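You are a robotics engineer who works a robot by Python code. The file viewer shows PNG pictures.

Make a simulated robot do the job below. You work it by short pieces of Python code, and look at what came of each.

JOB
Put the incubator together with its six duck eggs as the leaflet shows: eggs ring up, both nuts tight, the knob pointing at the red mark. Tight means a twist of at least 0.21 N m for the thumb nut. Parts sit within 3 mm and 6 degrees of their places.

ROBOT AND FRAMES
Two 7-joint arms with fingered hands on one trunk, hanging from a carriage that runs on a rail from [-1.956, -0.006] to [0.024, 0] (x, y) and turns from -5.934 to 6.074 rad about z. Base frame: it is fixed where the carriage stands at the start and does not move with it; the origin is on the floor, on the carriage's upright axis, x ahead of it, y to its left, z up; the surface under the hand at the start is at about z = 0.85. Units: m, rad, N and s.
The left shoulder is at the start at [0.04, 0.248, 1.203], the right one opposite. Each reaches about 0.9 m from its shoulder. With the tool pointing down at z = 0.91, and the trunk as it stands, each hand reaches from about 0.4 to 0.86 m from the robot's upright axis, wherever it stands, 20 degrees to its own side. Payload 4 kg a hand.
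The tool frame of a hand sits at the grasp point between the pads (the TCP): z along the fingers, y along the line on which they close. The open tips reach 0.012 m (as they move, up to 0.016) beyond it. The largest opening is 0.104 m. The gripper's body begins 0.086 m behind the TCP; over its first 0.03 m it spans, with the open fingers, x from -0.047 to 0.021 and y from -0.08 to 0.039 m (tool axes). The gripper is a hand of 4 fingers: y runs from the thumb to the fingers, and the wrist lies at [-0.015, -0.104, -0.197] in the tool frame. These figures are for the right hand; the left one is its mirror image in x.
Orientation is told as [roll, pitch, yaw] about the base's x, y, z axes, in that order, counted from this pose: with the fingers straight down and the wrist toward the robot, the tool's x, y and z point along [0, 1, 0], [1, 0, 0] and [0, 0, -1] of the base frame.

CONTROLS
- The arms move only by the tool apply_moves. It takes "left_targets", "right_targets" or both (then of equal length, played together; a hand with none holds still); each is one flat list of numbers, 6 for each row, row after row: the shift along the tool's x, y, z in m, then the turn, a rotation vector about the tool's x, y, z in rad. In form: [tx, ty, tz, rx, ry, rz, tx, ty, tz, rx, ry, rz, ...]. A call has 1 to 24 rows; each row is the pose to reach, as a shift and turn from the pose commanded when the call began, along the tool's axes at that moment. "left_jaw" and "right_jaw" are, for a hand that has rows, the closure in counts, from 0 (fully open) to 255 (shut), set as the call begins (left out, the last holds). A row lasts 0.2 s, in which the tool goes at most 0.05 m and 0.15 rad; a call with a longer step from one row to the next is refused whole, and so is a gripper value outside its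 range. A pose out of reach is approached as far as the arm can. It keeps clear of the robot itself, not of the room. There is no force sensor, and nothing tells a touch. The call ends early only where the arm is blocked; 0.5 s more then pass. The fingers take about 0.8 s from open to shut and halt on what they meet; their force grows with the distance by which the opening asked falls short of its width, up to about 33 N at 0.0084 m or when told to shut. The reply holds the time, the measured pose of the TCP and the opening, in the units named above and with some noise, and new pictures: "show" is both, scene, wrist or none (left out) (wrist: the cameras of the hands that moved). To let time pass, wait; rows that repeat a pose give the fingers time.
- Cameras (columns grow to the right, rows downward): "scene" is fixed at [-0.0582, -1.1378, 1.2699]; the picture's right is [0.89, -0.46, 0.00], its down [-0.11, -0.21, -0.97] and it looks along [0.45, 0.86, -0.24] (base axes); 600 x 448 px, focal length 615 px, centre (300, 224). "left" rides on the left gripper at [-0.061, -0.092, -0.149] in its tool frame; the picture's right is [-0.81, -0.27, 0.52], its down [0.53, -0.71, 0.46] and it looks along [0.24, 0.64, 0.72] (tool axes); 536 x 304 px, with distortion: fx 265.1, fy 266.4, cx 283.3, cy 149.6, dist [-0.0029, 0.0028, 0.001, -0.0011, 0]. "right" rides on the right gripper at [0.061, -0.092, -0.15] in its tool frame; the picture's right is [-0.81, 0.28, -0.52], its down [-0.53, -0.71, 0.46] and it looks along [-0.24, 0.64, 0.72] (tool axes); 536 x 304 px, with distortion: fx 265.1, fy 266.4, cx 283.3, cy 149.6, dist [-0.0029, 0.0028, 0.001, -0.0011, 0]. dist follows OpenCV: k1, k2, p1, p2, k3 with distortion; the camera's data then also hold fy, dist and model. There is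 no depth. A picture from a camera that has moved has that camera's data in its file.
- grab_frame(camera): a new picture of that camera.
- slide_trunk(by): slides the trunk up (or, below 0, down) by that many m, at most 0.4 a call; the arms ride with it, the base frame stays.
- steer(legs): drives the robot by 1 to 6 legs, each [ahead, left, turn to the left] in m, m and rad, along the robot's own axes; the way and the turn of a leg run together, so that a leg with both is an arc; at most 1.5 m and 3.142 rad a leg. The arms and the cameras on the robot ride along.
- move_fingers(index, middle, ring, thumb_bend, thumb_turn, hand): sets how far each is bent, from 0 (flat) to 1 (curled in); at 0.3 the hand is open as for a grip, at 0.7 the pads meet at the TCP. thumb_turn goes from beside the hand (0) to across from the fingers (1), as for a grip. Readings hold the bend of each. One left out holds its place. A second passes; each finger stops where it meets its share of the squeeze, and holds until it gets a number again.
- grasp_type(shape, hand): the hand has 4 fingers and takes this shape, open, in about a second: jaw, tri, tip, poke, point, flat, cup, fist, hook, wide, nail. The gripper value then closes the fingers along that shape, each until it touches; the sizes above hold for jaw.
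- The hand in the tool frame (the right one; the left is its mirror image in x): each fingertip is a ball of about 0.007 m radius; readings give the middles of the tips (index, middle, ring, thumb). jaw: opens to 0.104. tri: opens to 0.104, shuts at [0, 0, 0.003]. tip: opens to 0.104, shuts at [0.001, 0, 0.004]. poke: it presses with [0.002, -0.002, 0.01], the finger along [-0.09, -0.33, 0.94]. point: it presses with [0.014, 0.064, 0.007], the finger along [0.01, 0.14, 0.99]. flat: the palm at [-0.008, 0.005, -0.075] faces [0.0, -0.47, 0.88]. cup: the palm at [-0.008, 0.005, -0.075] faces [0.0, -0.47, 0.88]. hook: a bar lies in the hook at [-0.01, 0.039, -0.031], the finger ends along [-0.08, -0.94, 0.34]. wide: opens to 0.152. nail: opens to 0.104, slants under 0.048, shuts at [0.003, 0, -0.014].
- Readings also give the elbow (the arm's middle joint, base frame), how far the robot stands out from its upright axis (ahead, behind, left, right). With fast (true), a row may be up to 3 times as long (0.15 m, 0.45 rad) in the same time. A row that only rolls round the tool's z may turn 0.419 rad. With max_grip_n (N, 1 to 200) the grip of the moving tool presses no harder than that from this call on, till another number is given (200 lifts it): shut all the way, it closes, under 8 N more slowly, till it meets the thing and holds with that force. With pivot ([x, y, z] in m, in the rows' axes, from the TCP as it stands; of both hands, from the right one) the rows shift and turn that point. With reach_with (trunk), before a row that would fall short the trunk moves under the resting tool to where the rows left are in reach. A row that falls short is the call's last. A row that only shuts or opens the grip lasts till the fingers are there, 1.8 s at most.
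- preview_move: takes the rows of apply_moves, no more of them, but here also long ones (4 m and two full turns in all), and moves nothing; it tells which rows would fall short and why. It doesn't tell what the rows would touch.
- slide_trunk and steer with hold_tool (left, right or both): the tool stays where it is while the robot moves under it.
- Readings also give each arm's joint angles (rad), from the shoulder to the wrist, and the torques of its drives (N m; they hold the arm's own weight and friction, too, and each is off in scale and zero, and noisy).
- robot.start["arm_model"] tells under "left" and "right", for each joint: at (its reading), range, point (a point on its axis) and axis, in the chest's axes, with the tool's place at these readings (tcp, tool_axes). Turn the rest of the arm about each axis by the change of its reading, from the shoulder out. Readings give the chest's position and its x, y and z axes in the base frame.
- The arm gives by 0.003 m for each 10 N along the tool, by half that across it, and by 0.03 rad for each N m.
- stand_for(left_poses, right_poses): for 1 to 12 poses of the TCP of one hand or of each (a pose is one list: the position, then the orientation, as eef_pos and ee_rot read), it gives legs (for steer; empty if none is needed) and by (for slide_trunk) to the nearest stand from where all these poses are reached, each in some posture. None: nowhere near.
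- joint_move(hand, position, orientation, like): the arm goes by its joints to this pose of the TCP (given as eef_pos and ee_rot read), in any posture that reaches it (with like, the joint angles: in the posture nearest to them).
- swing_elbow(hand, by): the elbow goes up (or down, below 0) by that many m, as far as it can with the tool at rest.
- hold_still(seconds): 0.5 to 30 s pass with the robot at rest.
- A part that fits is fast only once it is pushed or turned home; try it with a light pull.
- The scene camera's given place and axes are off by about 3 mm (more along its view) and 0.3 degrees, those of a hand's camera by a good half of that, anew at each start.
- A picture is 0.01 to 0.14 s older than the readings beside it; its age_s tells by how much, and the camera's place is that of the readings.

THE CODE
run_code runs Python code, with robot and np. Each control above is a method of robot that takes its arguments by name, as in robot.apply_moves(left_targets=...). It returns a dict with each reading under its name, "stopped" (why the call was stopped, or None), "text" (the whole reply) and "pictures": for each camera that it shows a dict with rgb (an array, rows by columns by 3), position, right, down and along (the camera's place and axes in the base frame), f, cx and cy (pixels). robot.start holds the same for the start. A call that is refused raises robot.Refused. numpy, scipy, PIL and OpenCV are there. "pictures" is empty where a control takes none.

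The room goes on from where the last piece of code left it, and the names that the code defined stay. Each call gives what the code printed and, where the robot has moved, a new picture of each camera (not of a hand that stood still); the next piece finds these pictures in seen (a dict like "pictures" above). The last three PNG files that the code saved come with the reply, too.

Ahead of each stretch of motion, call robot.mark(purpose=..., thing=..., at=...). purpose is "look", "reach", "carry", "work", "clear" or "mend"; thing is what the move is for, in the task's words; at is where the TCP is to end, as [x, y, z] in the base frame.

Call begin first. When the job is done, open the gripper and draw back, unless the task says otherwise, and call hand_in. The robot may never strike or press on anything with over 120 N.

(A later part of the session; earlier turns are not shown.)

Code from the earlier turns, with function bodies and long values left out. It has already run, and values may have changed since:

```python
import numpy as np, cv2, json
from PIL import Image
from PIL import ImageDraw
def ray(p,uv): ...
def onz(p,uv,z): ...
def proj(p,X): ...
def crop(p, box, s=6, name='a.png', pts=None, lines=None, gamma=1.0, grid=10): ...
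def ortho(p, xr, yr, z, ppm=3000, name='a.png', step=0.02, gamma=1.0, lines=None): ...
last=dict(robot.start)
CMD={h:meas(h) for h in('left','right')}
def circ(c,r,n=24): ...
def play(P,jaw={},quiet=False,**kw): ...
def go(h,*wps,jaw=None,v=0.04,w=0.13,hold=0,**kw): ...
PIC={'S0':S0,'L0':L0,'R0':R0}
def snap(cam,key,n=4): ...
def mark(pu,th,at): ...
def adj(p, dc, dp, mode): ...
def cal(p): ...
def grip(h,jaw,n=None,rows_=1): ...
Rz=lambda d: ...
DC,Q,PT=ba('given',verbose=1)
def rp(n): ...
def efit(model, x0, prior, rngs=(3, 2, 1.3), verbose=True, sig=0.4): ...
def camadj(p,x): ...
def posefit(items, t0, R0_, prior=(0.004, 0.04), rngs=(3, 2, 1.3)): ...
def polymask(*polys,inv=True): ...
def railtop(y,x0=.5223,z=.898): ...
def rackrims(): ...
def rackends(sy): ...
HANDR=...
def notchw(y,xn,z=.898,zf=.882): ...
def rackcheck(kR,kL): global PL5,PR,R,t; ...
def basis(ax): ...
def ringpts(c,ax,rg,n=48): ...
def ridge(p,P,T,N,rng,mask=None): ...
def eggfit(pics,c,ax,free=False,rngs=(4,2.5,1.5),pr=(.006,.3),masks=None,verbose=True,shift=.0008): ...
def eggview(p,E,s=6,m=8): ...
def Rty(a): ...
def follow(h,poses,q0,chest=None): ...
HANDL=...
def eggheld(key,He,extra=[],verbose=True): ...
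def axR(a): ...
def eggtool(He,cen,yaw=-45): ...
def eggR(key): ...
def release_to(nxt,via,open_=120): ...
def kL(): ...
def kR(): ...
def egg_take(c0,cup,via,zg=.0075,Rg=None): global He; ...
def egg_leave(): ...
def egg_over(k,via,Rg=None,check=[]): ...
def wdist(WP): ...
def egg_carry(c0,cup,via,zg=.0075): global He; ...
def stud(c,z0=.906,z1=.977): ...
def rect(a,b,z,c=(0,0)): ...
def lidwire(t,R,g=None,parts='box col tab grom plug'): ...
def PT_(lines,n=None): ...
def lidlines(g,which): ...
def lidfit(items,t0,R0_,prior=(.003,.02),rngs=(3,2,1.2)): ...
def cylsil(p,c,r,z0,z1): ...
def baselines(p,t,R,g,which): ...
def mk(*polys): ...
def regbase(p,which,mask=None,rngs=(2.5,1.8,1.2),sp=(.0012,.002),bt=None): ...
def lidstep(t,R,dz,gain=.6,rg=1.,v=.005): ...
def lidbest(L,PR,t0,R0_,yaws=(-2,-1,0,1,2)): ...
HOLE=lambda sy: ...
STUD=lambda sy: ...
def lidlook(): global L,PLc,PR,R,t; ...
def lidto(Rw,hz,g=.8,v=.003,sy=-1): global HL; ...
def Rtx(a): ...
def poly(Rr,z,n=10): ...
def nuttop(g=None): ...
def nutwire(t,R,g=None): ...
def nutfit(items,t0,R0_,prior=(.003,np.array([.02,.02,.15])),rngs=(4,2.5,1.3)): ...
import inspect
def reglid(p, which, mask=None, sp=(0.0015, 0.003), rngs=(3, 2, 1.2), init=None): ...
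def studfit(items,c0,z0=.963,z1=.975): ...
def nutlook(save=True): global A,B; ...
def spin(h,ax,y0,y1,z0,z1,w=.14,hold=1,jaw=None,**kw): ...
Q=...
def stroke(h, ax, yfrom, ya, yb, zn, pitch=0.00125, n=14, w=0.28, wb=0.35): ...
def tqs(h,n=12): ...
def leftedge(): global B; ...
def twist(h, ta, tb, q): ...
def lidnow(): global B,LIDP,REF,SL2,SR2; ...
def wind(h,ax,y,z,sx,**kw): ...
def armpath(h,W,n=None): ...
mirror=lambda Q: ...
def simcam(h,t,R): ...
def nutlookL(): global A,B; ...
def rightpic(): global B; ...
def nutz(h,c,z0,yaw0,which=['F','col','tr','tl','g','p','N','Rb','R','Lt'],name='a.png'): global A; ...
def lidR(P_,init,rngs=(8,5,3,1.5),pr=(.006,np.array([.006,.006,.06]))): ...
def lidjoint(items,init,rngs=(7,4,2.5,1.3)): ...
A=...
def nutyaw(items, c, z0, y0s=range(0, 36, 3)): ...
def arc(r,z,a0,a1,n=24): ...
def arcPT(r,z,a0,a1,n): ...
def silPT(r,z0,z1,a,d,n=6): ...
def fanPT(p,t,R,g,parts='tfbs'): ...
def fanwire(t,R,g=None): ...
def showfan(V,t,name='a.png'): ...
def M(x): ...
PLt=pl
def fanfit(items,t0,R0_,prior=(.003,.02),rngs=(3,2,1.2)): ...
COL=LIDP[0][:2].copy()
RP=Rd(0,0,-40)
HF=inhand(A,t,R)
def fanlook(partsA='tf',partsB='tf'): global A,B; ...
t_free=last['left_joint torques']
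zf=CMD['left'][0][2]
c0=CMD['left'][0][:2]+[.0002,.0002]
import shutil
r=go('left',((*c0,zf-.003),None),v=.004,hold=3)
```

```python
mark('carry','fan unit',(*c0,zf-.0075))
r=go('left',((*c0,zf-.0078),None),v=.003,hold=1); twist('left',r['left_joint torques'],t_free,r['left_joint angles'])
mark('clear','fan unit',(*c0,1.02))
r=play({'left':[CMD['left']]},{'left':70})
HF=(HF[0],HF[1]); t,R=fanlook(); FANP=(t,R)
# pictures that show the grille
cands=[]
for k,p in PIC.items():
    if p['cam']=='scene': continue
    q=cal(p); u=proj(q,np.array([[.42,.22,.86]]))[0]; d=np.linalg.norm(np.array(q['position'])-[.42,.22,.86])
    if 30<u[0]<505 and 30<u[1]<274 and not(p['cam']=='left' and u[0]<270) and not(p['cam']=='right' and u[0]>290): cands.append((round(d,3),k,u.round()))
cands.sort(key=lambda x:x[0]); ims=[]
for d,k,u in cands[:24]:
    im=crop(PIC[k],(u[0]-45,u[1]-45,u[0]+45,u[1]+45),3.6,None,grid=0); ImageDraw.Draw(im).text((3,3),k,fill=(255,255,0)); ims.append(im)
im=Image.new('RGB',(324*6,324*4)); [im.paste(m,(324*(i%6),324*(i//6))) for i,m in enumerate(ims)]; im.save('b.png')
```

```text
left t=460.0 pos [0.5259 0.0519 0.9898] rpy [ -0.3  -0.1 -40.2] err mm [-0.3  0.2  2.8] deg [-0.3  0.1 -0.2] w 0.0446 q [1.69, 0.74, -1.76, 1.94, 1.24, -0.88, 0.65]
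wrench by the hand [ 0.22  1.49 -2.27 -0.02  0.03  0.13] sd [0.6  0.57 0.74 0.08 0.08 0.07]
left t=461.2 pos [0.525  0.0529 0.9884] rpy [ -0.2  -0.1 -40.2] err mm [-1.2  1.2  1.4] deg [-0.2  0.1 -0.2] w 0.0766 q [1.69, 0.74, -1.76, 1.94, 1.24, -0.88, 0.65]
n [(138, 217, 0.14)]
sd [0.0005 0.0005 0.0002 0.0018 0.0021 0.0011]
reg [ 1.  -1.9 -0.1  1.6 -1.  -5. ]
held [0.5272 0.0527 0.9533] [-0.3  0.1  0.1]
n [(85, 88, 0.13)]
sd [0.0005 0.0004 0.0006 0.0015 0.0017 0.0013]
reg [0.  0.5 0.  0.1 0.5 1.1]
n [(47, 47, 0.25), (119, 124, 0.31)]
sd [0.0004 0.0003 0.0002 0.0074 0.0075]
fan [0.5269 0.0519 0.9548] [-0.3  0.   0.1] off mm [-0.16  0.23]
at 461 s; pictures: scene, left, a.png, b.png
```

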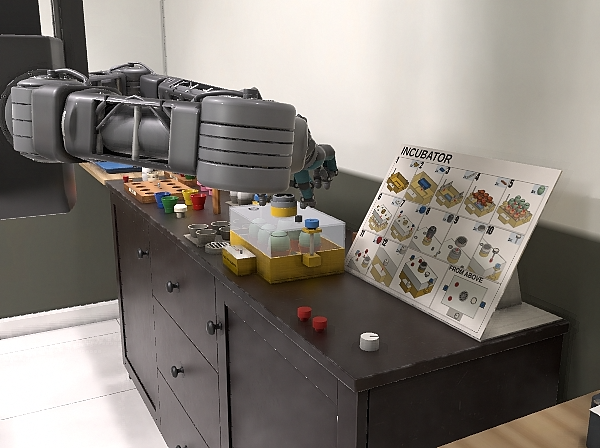

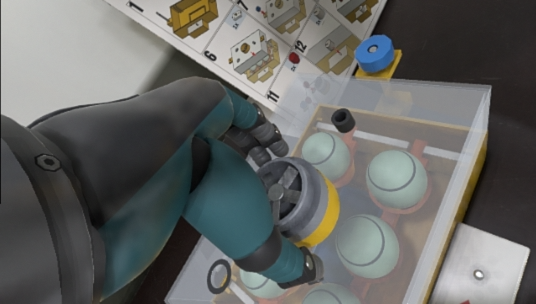

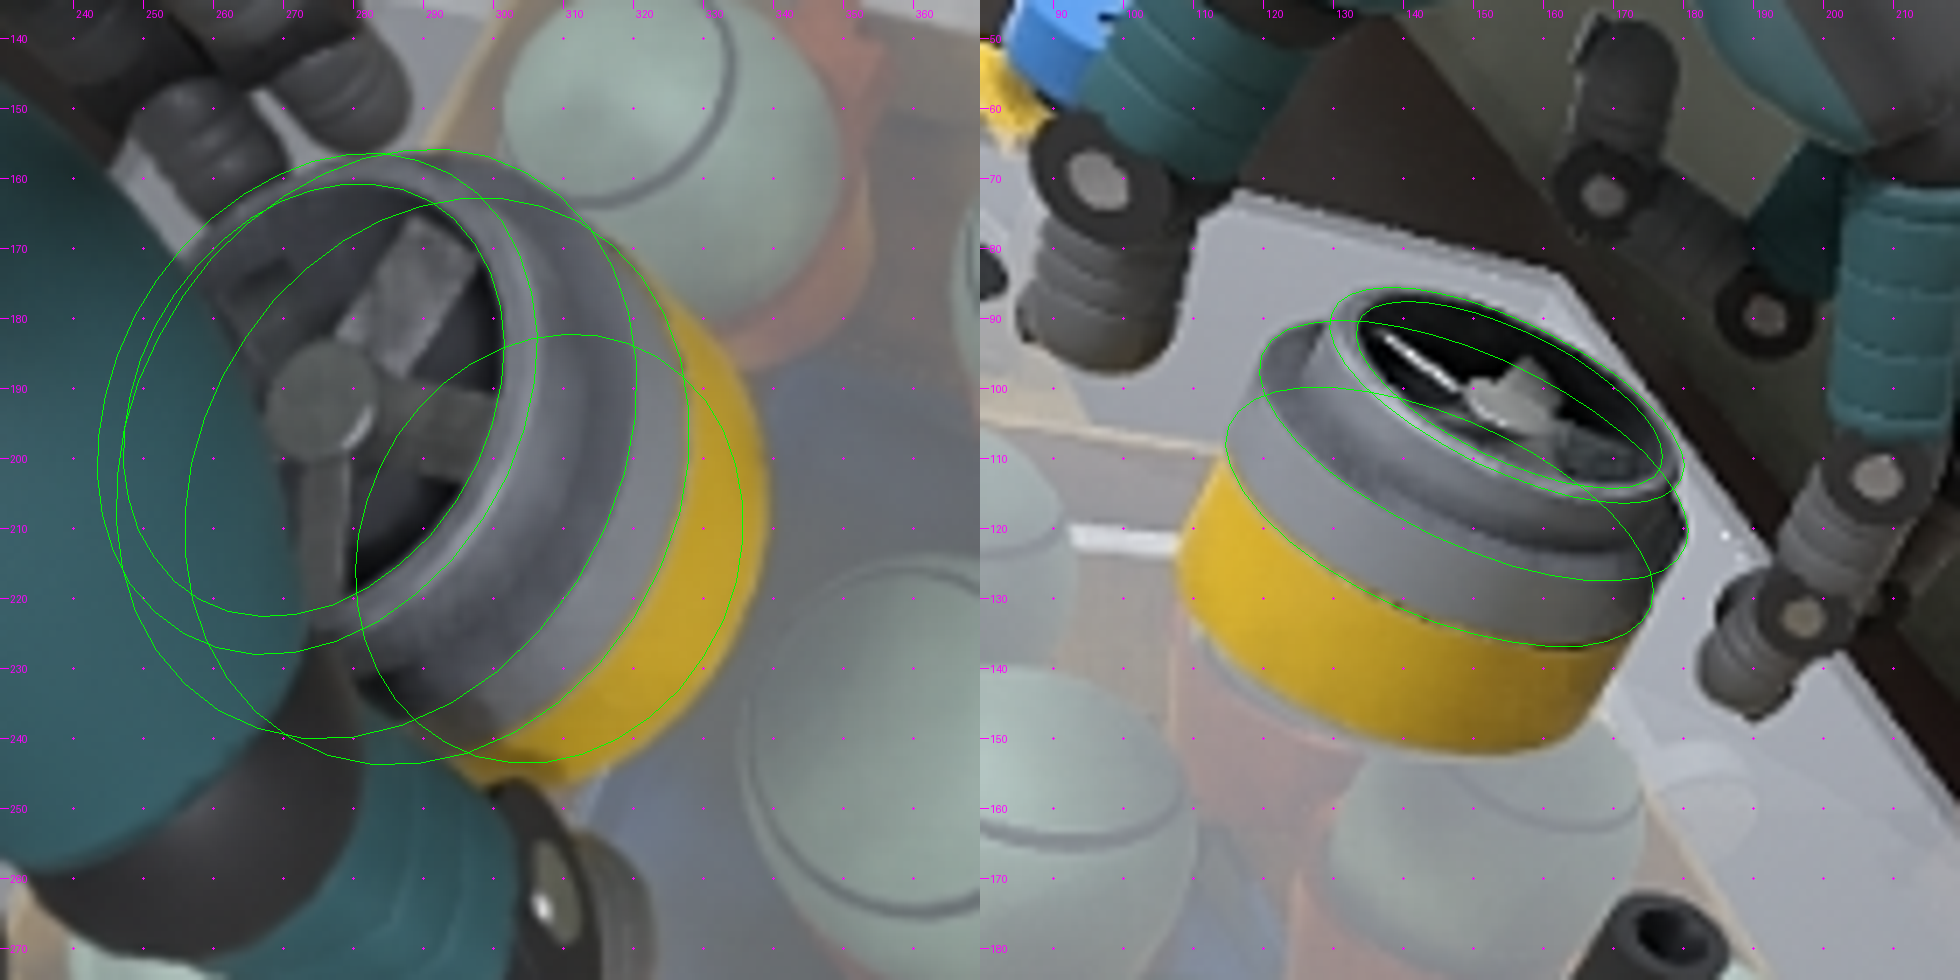

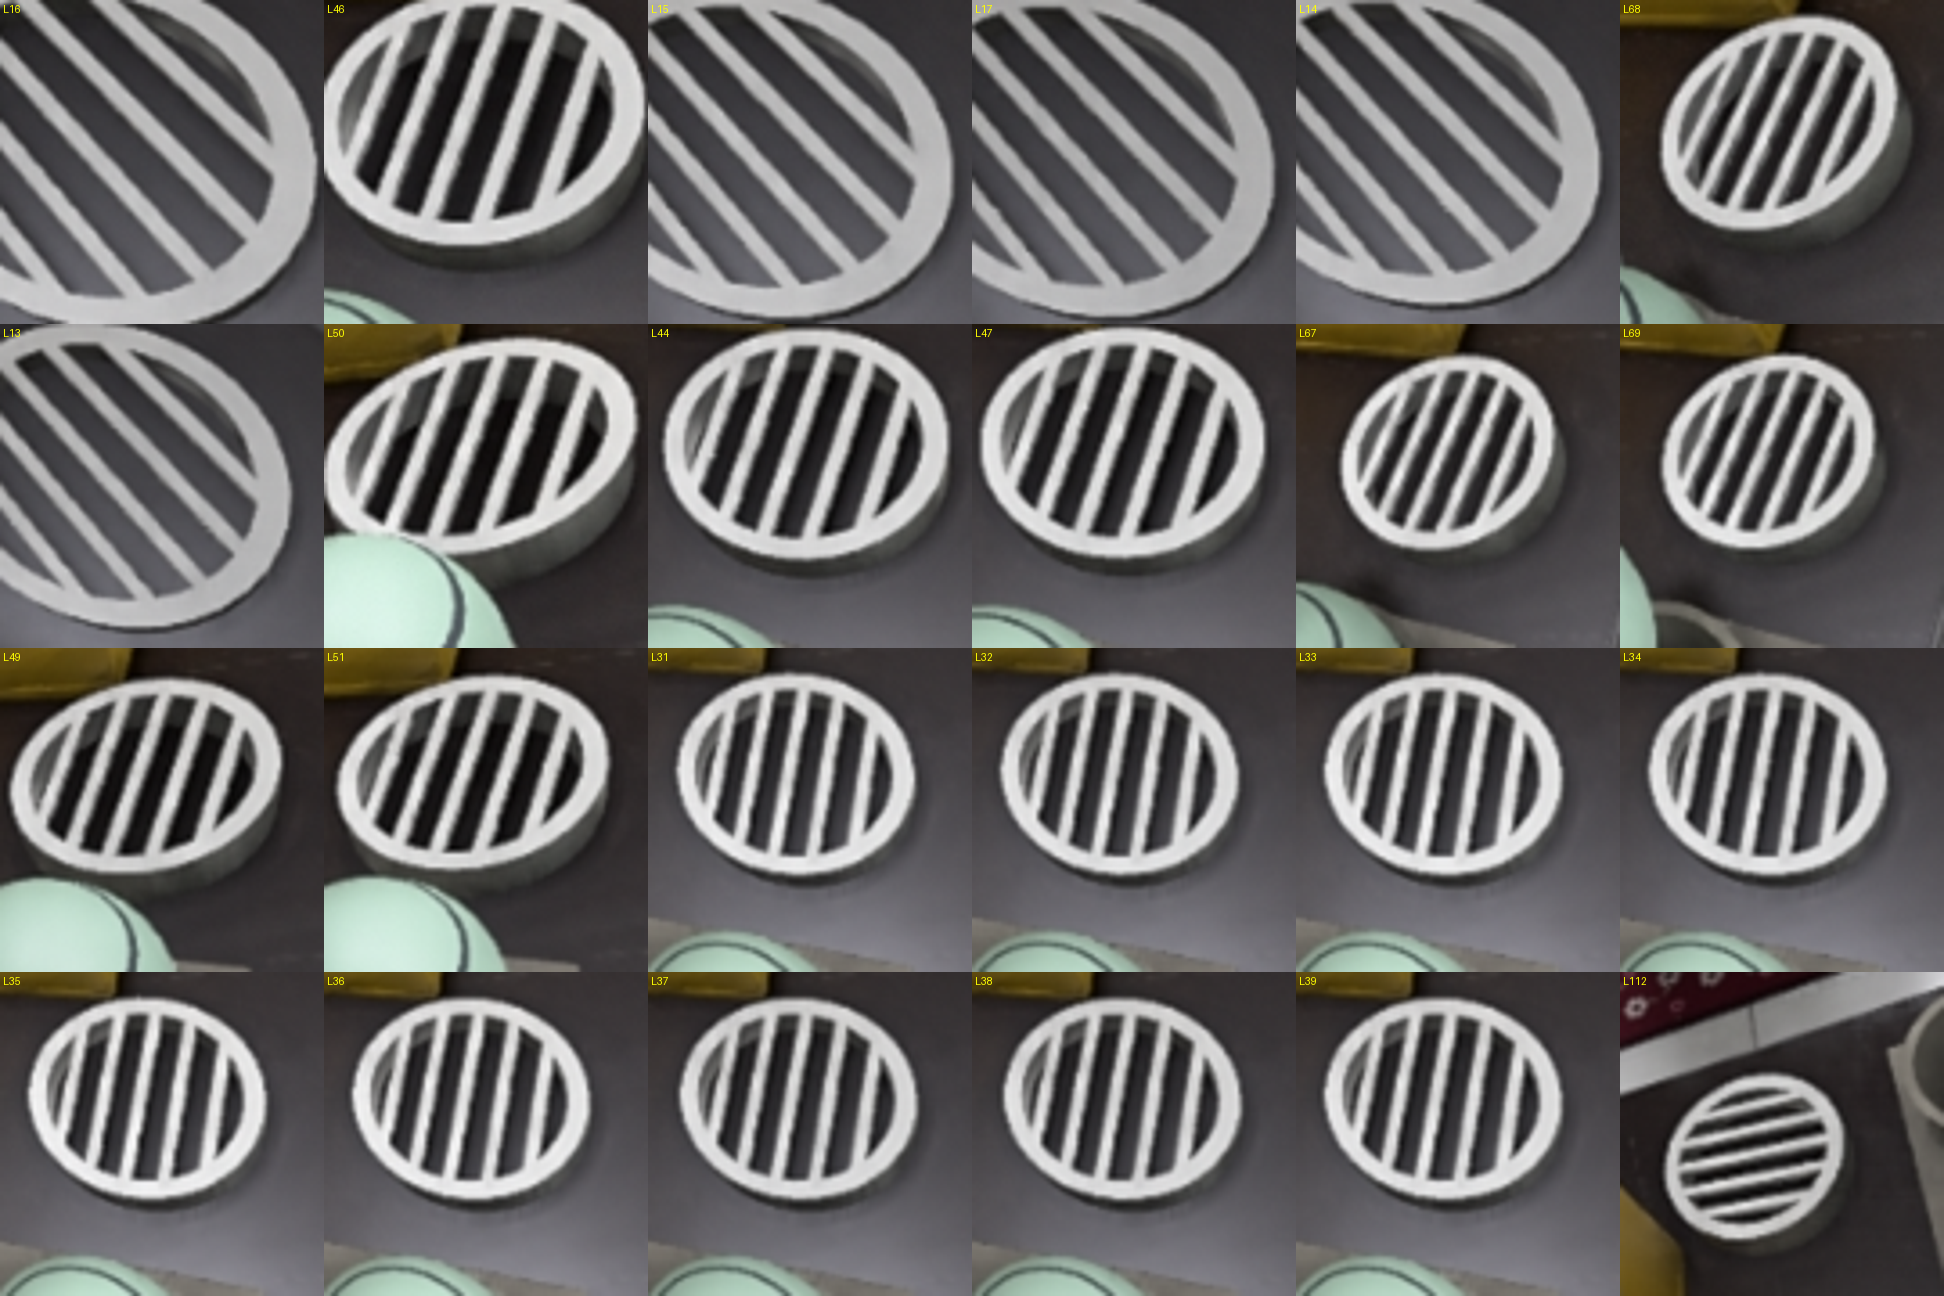

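```python
def grPT(p,t,R,g,parts='tbs'):
    v=R.T@(np.array(p['position'])-t); a=np.arctan2(v[1],v[0]); d=np.hypot(v[0],v[1]); L=[]
    if 't' in parts: L+=[arcPT(g['ro'],g['h'],a,a+2*np.pi*47/48,48)]
    if 'b' in parts: L+=[arcPT(g['ro'],0,a-1.1,a+1.1,16)]
    if 's' in parts:
        for k in range(-2,3):
            for s in(-1,1):
                y=k*g['p']+s*g['w']/2; hl=np.sqrt(.0215**2-(k*.008+s*.0015)**2)-.002; n=7
                L.append((np.c_[np.linspace(-hl,hl,n),np.full(n,y),np.full(n,g['h'])],np.tile([1.,0,0],(n,1))))
    P_=np.concatenate([l[0] for l in L]); T_=np.concatenate([l[1] for l in L]); return t+P_@R.T,T_@R.T
def grwire(t,R,g=None):
    g=g or GG; L=[circ((0,0,g['h']),g['ro'],36),circ((0,0,0),g['ro'],36)]
    for k in range(-2,3):
        hl=np.sqrt(.023**2-(k*g['p'])**2); L.append([(-hl,k*g['p'],g['h']),(hl,k*g['p'],g['h'])])
    return [[t+R@np.array(q) for q in l] for l in L]
V=[cal(PIC[k]) for k in ['L46','L68','L44','L112']]
# rough start from the white blob's middle and the bars' direction in an ortho view
cs=[]
for p in V:
    u=proj(p,np.array([[.42,.22,.862]]))[0]; I=p['rgb'].astype(float).min(2); x0,y0=int(u[0])-55,int(u[1])-50; sub=I[max(y0,0):y0+100,max(x0,0):x0+110]
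    m=(sub>165).astype(np.uint8); n,lab,st,_=cv2.connectedComponentsWithStats(m); i=1+np.argmax([(s[4] if s[0]>0 and s[1]>0 and s[1]+s[3]<sub.shape[0] else 0) for s in st[1:]])
    cn=max(cv2.findContours((lab==i).astype(np.uint8),cv2.RETR_EXTERNAL,cv2.CHAIN_APPROX_NONE)[0],key=len)[:,0,:]+[max(x0,0),max(y0,0)]
    Wp=np.array([onz(p,q.astype(float),.862) for q in cn]); c=(Wp.max(0)+Wp.min(0))/2; print(c,(Wp.max(0)-Wp.min(0))/2); cs.append(c)
```

```text
[0.4254 0.2103 0.862 ] [0.029  0.0287 0.    ]
[0.4262 0.2092 0.862 ] [0.0288 0.0286 0.    ]
[0.4256 0.2092 0.862 ] [0.0291 0.0288 0.    ]
[0.4244 0.2094 0.862 ] [0.0288 0.0288 0.    ]
at 461 s; pictures: none, as the robot has not moved
```

```python
o=ortho(V[0],(.385,.465),(.17,.25),.862,8000,None,step=.02)
GG=dict(ro=.029,h=.012,p=.008,w=.003); GT=np.array([.4254,.2095,.85])
G_=np.array(o.convert('L')).astype(float)[170:470,170:470]; gy,gx=np.gradient(cv2.GaussianBlur(G_,(0,0),3)); an=.5*np.arctan2(2*(gx*gy).sum(),(gx**2-gy**2).sum())
nrm=np.array([-np.sin(an),-np.cos(an)]); gy0=np.degrees(np.arctan2(nrm[1],nrm[0]))+90; print('bars at',gy0%180)
def M(x):
    g=dict(zip(GG,x[3:7])); t=np.r_[x[:2],.85]; o=[]
    for i,p in enumerate(V):
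        q=adj(p,np.zeros(6),np.r_[0,0,0,x[7+2*i:9+2*i],0],'given'); o.append((q,*grPT(p,t,Rz(np.degrees(x[2])),g)))
    return o
x=efit(M,np.r_[GT[:2],np.radians(gy0%180),list(GG.values()),np.zeros(8)],[.002,.002,.05,.001,.002,.0005,.0005]+[.003]*8,(2,1.5,1.1))
GG=dict(zip(GG,x[3:7])); GT=np.r_[x[:2],.85]; GY=np.degrees(x[2]); print(GT,GY,{k:round(v*1000,1) for k,v in GG.items()})
ims=[]
for p,_,_ in M(x):
    u=proj(p,(GT+[0,0,.008])[None])[0]; ims.append(crop(p,(u[0]-50,u[1]-50,u[0]+50,u[1]+50),4.9,None,lines=grwire(GT,Rz(GY))))
im=Image.new('RGB',(1960,490)); [im.paste(m,(490*i,0)) for i,m in enumerate(ims)]; im.save('a.png')
# where is the leaflet's top view seen best?
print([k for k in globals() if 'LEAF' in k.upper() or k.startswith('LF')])
ps=snap('scene','Sn4',10); crop(ps,(425,255,510,335),12,'b.png',grid=0)
```

```text
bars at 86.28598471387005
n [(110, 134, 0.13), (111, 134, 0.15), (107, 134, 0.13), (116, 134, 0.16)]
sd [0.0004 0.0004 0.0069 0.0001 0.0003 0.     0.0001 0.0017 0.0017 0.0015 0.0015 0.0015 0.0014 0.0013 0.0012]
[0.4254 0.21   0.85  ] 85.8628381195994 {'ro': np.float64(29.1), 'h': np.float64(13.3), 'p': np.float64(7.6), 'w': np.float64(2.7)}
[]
at 461 s; pictures: a.png, b.png
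```

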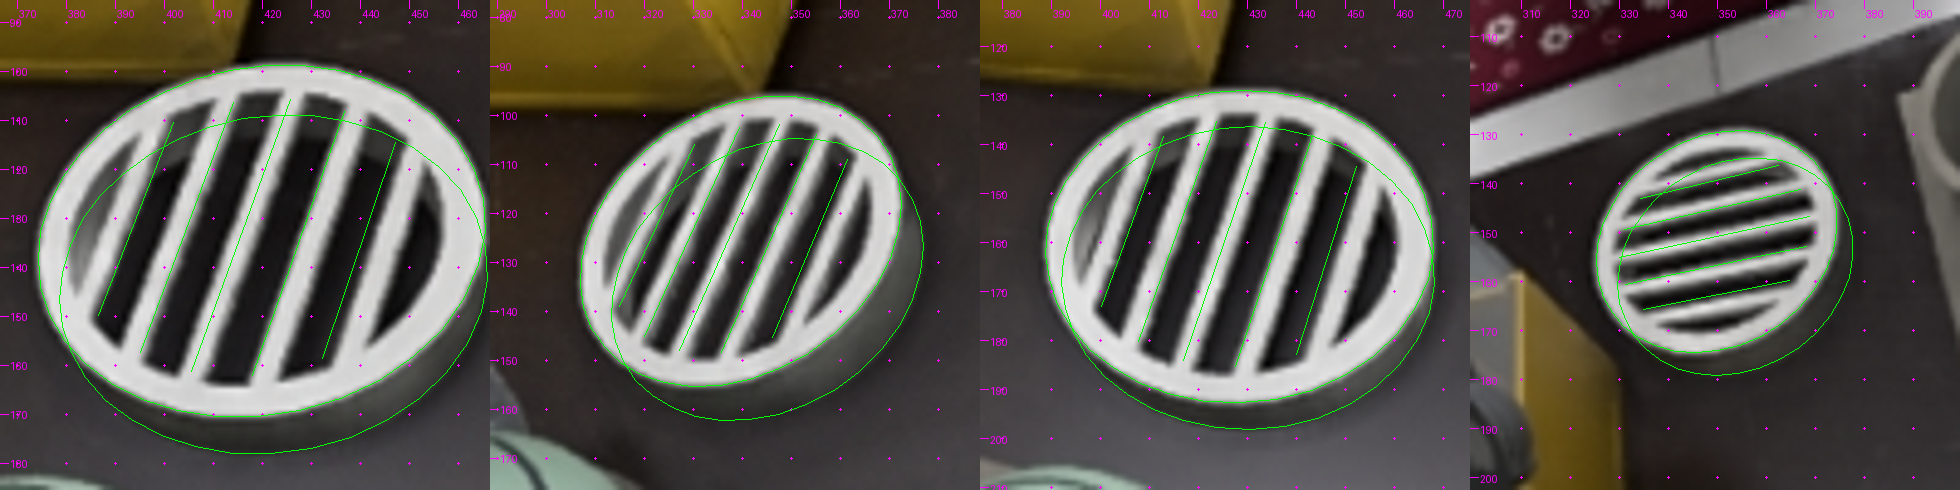

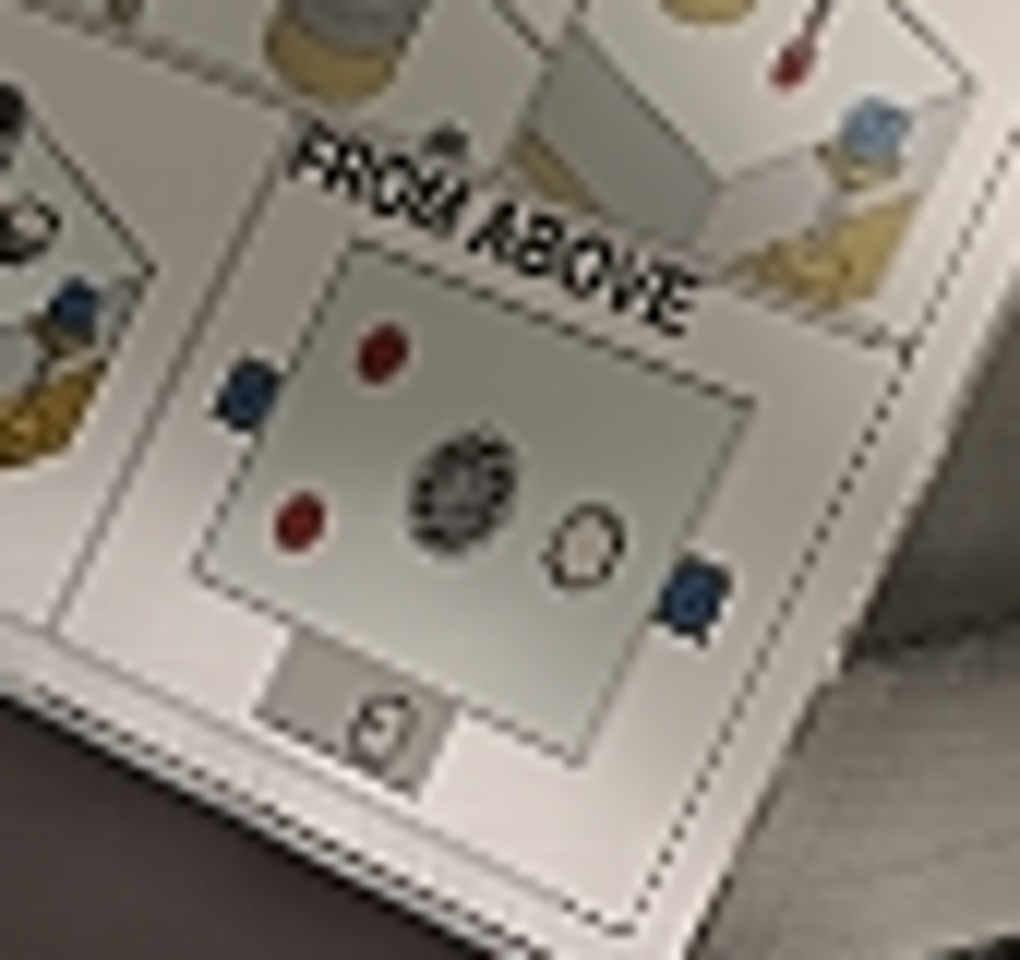

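```python
GG=dict(ro=.0291,h=.0133,p=.0089,w=.003)
x=efit(M,np.r_[GT[:2],np.radians(GY),list(GG.values()),x[7:]],[.002,.002,.05,.001,.002,.0005,.0005]+[.003]*8,(1.5,1.2,1.0))
GG=dict(zip(GG,x[3:7])); GT=np.r_[x[:2],.85]; GY=np.degrees(x[2]); print(GT,GY,{k:round(v*1000,1) for k,v in GG.items()})
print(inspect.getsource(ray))
S_=cal(ps) if 'scene' in DC else ps
e1=np.array([0,-1.,0]); e2=np.array([.148,0,.27]); e2/=np.linalg.norm(e2); nn=np.cross(e1,e2); P0=np.array([.612,0,.85])
def onleaf(p,uv):
    r_=ray(p,np.array(uv,float)); d=r_[1] if isinstance(r_,tuple) else r_; o=np.array(p['position']); return o+d*((P0-o)@nn)/(d@nn)
C=onleaf(S_,(463.5,296)); C9=onleaf(S_,(461,241)); print(C,C9)
def rectleaf(p,C,half=.05,ppm=3200):
    n=int(2*half*ppm); s=(np.arange(n)+.5)/ppm-half; G=C+s[None,:,None]*e1-s[:,None,None]*e2
    uv=proj(p,G).astype(np.float32); return Image.fromarray(cv2.remap(p['rgb'],uv[...,0],uv[...,1],cv2.INTER_CUBIC))
for nm,CC in(('a.png',C),('b.png',C9)):
    cands=[]
    for k,p in list(PIC.items())+[('QR0',Q['R0']),('QL0',Q['L0'])]:
        if p['cam']=='scene': continue
        q=cal(p); u=proj(q,CC[None])[0]; d=np.linalg.norm(np.array(q['position'])-CC)
        m=polymask(HANDL if p['cam']=='left' else HANDR)
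        if 10<u[0]<526 and 10<u[1]<294 and m(u[None])[0]: cands.append((round(d,3),k,q))
    cands.sort(key=lambda x:x[0]); im=Image.new('RGB',(1920,640))
    for i,(d,k,q) in enumerate(cands[:12]):
        m=rectleaf(q,CC); ImageDraw.Draw(m).text((3,3),'%s %.2f'%(k,d),fill=(255,0,0)); im.paste(m,(320*(i%6),320*(i//6)))
    im.save(nm)
```

```text
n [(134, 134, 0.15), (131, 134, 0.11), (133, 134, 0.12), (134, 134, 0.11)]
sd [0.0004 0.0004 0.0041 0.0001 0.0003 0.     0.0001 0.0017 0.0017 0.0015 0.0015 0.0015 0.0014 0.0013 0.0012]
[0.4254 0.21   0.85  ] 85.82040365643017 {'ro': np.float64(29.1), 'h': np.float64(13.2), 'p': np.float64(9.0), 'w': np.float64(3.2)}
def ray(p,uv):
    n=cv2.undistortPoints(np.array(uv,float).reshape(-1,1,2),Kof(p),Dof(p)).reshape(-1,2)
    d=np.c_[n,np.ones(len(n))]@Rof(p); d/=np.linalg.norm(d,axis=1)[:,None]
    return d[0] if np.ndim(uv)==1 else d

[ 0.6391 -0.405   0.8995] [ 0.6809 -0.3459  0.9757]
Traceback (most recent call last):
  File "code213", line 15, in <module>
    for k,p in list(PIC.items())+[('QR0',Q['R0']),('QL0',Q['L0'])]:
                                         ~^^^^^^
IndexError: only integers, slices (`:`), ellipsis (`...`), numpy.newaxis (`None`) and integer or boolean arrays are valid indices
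at 461 s; pictures: none, as the robot has not moved
```

```python
for nm,CC in(('a.png',C),('b.png',C9)):
    cands=[]
    for k,p in list(PIC.items()):
        if p['cam']=='scene': continue
        q=cal(p); u=proj(q,CC[None])[0]; d=np.linalg.norm(np.array(q['position'])-CC)
        m=polymask(HANDL if p['cam']=='left' else HANDR)
        if 10<u[0]<526 and 10<u[1]<294 and m(u[None])[0]: cands.append((round(d,3),k,q))
    cands.sort(key=lambda x:x[0]); im=Image.new('RGB',(1920,640))
    for i,(d,k,q) in enumerate(cands[:12]):
        m=rectleaf(q,CC); ImageDraw.Draw(m).text((3,3),'%s %.2f'%(k,d),fill=(255,0,0)); im.paste(m,(320*(i%6),320*(i//6)))
    im.save(nm)
```

```text
at 461 s; pictures: a.png, b.png
```

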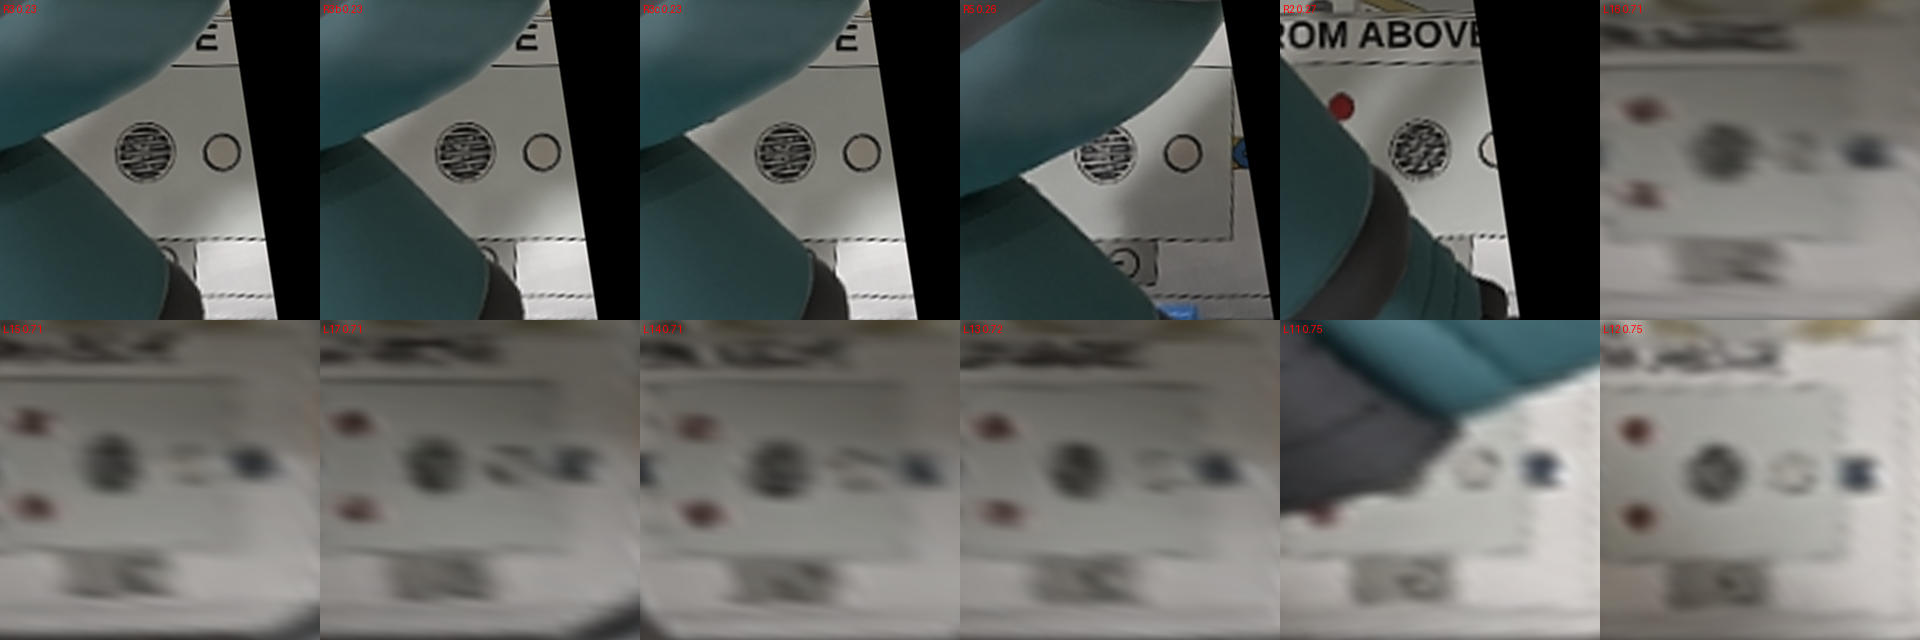

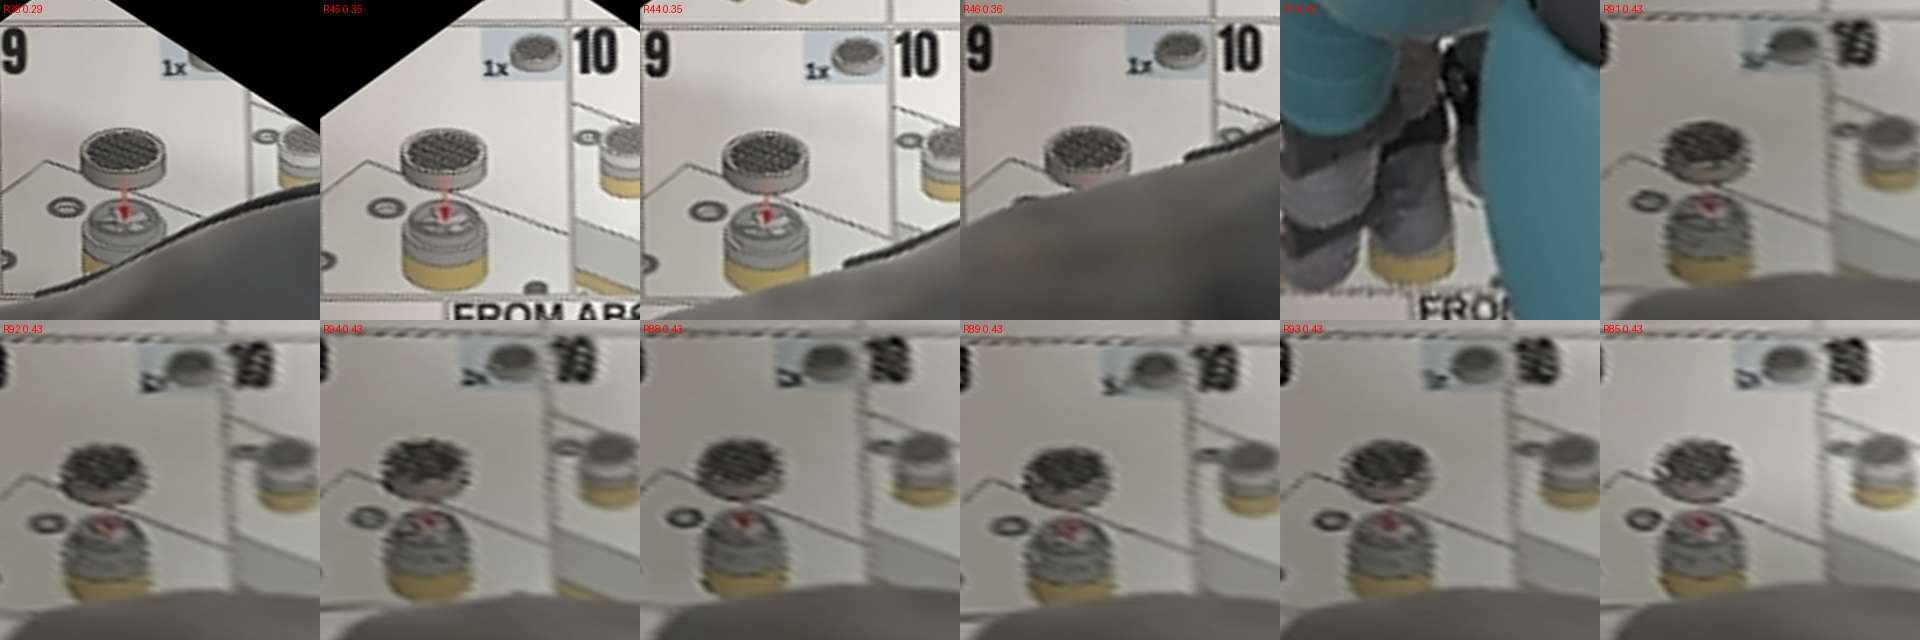

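```python
im=Image.new('RGB',(1920,1280))
for i,k in enumerate(['R3','R3b','R5']):
    im.paste(rectleaf(cal(PIC[k]),C+e1*-.004+e2*.002,.016,20000),(640*i,0))
for i,k in enumerate(['R35','R45','R44']):
    im.paste(rectleaf(cal(PIC[k]),C9+e1*-.011+e2*-.010,.032,10000),(640*i,640))
im.save('a.png')
```

```text
at 461 s; pictures: a.png
```

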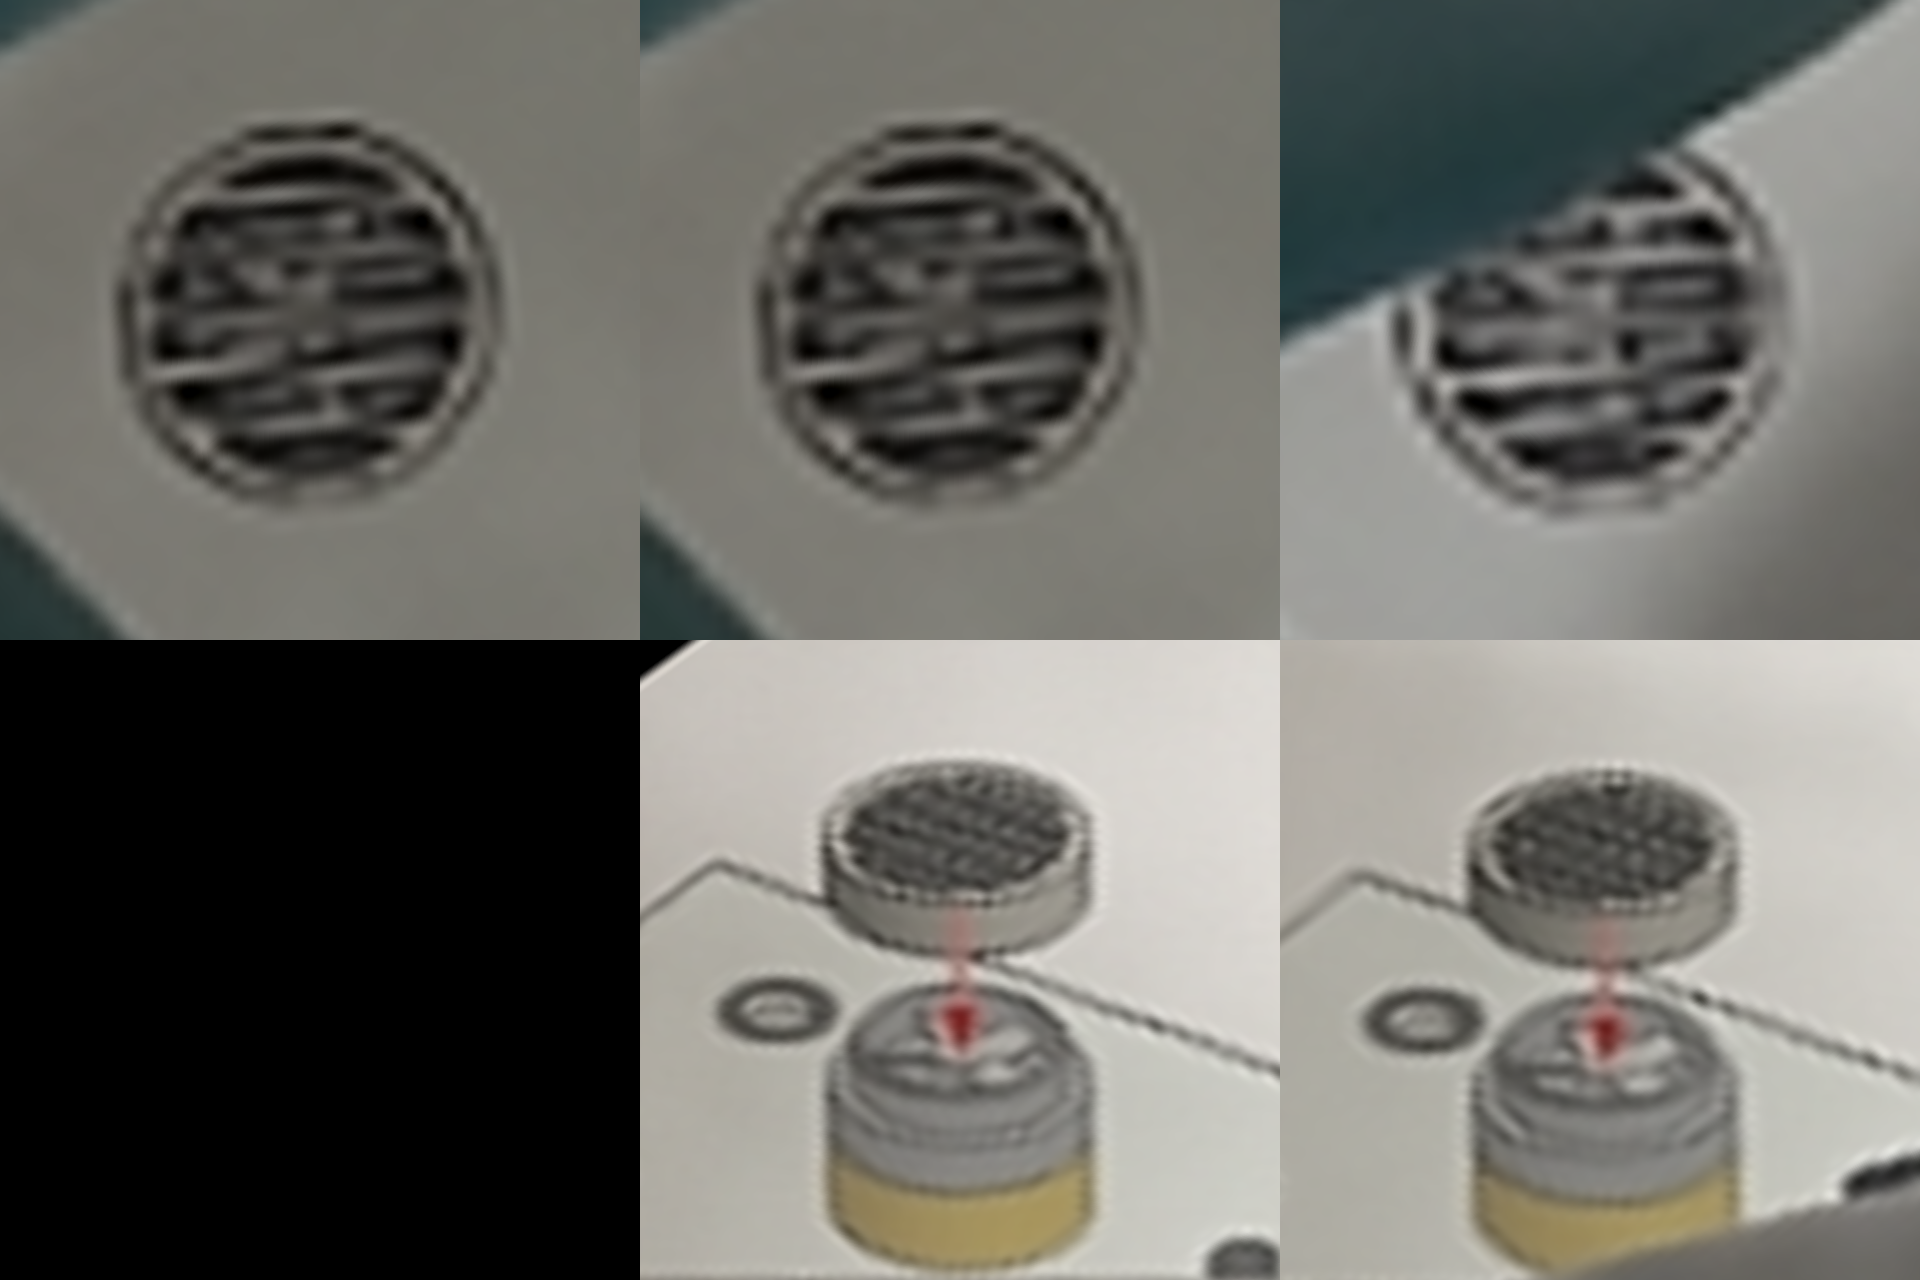

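```python
zb=FANP[0][2]+.042
im=Image.new('RGB',(1920,640))
im.paste(ortho(A,(FANP[0][0]-.032,FANP[0][0]+.032),(FANP[0][1]-.032,FANP[0][1]+.032),zb,10000,None,step=0,gamma=.7),(0,0))
im.paste(ortho(cal(PLt),(.7329-.032,.7329+.032),(.1401-.032,.1401+.032),.892,10000,None,step=0,gamma=.7),(640,0))
# average of the leaflet's views, aligned on the grille's ring
acc=[]
for k in ['R3','R3b','R3c','R5']:
    if k not in PIC: continue
    g=np.array(rectleaf(cal(PIC[k]),C+e1*-.004+e2*.002,.016,20000).convert('L')).astype(np.float32); acc.append(g)
ref=acc[0]; out=[]
for g in acc:
    m=cv2.matchTemplate(g,ref[300:520,110:520],cv2.TM_CCOEFF_NORMED); _,_,_,loc=cv2.minMaxLoc(m); sh=(110-loc[0],300-loc[1]); print(sh)
    g2=cv2.warpAffine(g,np.float32([[1,0,sh[0]],[0,1,sh[1]]]),(640,640)); out.append((g2-g2[250:480,150:480].mean())/g2[250:480,150:480].std())
av=(np.mean(out[:-1],0)+out[-1])/2
im.paste(Image.fromarray(np.clip(av*55+120,0,255).astype(np.uint8)),(1280,0)); im.save('a.png')
```

```text
(0, 0)
(0, 0)
(-1, -9)
(-4, -7)
at 461 s; pictures: a.png
```

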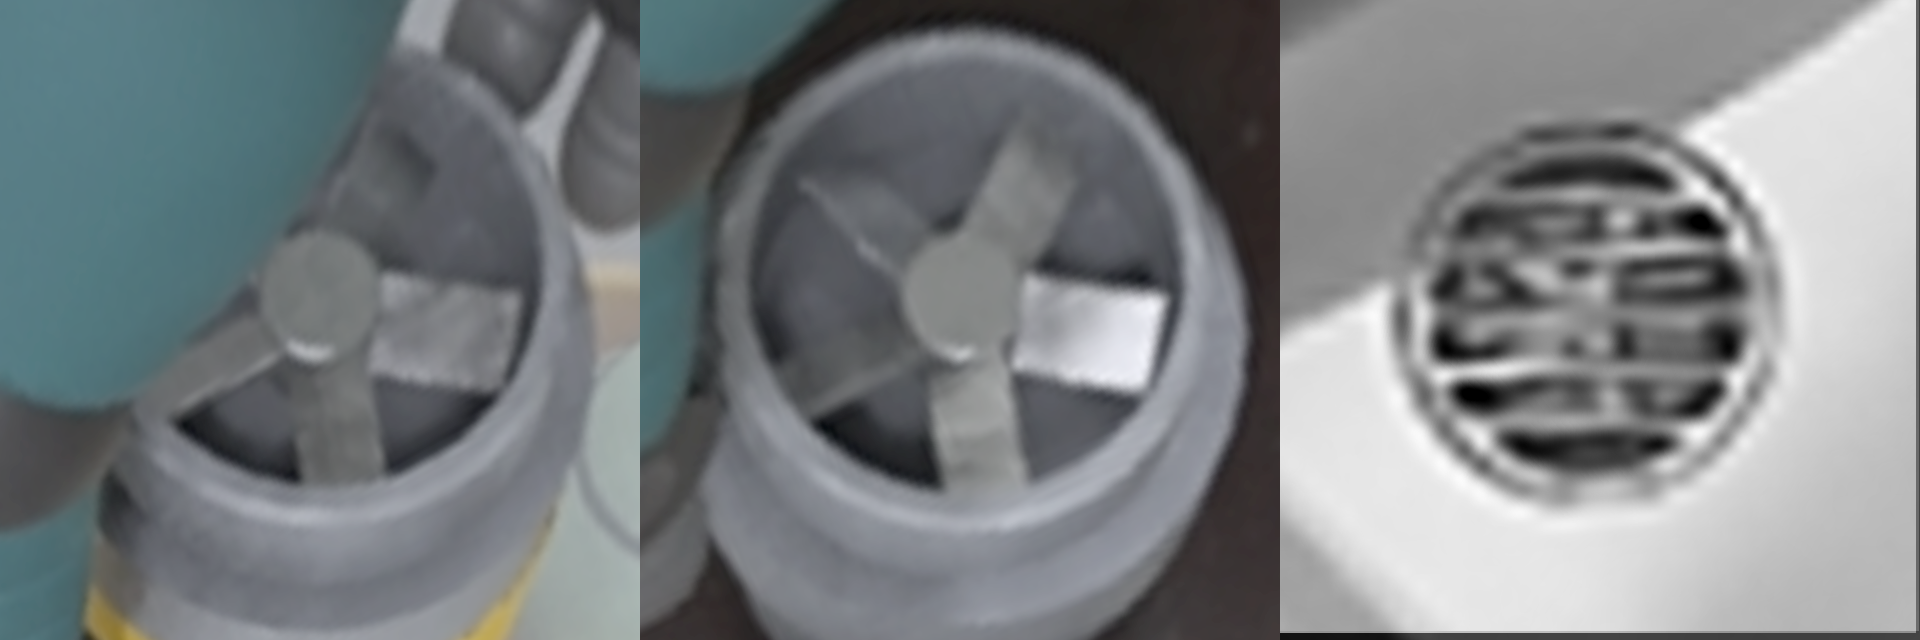

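```python
c1=CMD['left'][0].copy(); c1[2]=zf-.0055; c1[:2]=c0+[.0002,-.0002]
mark('work','fan unit',c1)
go('left',(c1,None),v=.003,jaw=100,quiet=True)
grip('left',255,10)
piv=np.array([*COL,0])-np.array([.0008,0,0])
def about(pose,piv,deg):
    t_,R_=pose; Q_=Rz(deg); return (piv+Q_@(t_-piv),Q_@R_)
go('left',about(CMD['left'],np.r_[c1[:2]+RP[:2,1]*.001,0],7.2),w=.05,hold=2)
mark('clear','fan unit',(*c0,1.02))
r=play({'left':[CMD['left']]},{'left':75})
t,R=fanlook(); FANP=(t,R)
o=ortho(A,(t[0]-.032,t[0]+.032),(t[1]-.032,t[1]+.032),zb,15000,'b.png',step=0,gamma=.7,lines=[[t+Rz(-2.4-90+72*k)@np.array([s,o_,0]) for s in(.008,.02)] for k in range(5) for o_ in(-.005,.005)])
```

```text
left t=462.6 pos [0.5259 0.0513 0.9898] rpy [ -0.2  -0.1 -40.2] err mm [-0.5 -0.2  0.5] deg [-0.2  0.1 -0.2] w 0.0545 q [1.69, 0.74, -1.76, 1.94, 1.24, -0.88, 0.65]
tips [[-0.0084, 0.0337, 0.004], [0.0086, 0.0353, 0.0038], [0.0249, -0.0066, -0.0564], [0.0001, -0.0348, 0.0027]] [0.49, 0.49, 0.95, 0.49, 1.0]
left t=464.0 pos [0.526  0.0516 0.99  ] rpy [ -0.2   0.1 -32.9] err mm [-0.4  0.2  0.7] deg [-0.2  0.2 -0.1] w 0.051 q [1.69, 0.72, -1.76, 1.97, 1.15, -0.95, 0.84]
left t=465.3 pos [0.5263 0.0516 0.9904] rpy [ -0.2   0.1 -32.9] err mm [-0.1  0.2  1.1] deg [-0.2  0.2 -0.1] w 0.0726 q [1.69, 0.72, -1.76, 1.97, 1.15, -0.95, 0.84]
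n [(139, 212, 0.13)]
sd [0.0005 0.0005 0.0002 0.0018 0.002  0.0011]
reg [ 0.4 -0.5  0.9 -0.5 -0.9 -4.3]
held [0.5271 0.0516 0.9551] [-0.3  0.1  7.4]
n [(84, 88, 0.15)]
sd [0.0005 0.0004 0.0006 0.0015 0.0017 0.0013]
reg [ 0.   0.6 -0.   0.   0.5  0.9]
n [(46, 47, 0.27), (119, 124, 0.38)]
sd [0.0004 0.0004 0.0002 0.0081 0.0084]
fan [0.5273 0.0518 0.9551] [-0.4 -0.4  7.4] off mm [0.31 0.09]
at 465 s; pictures: scene, left, a.png, b.png
```

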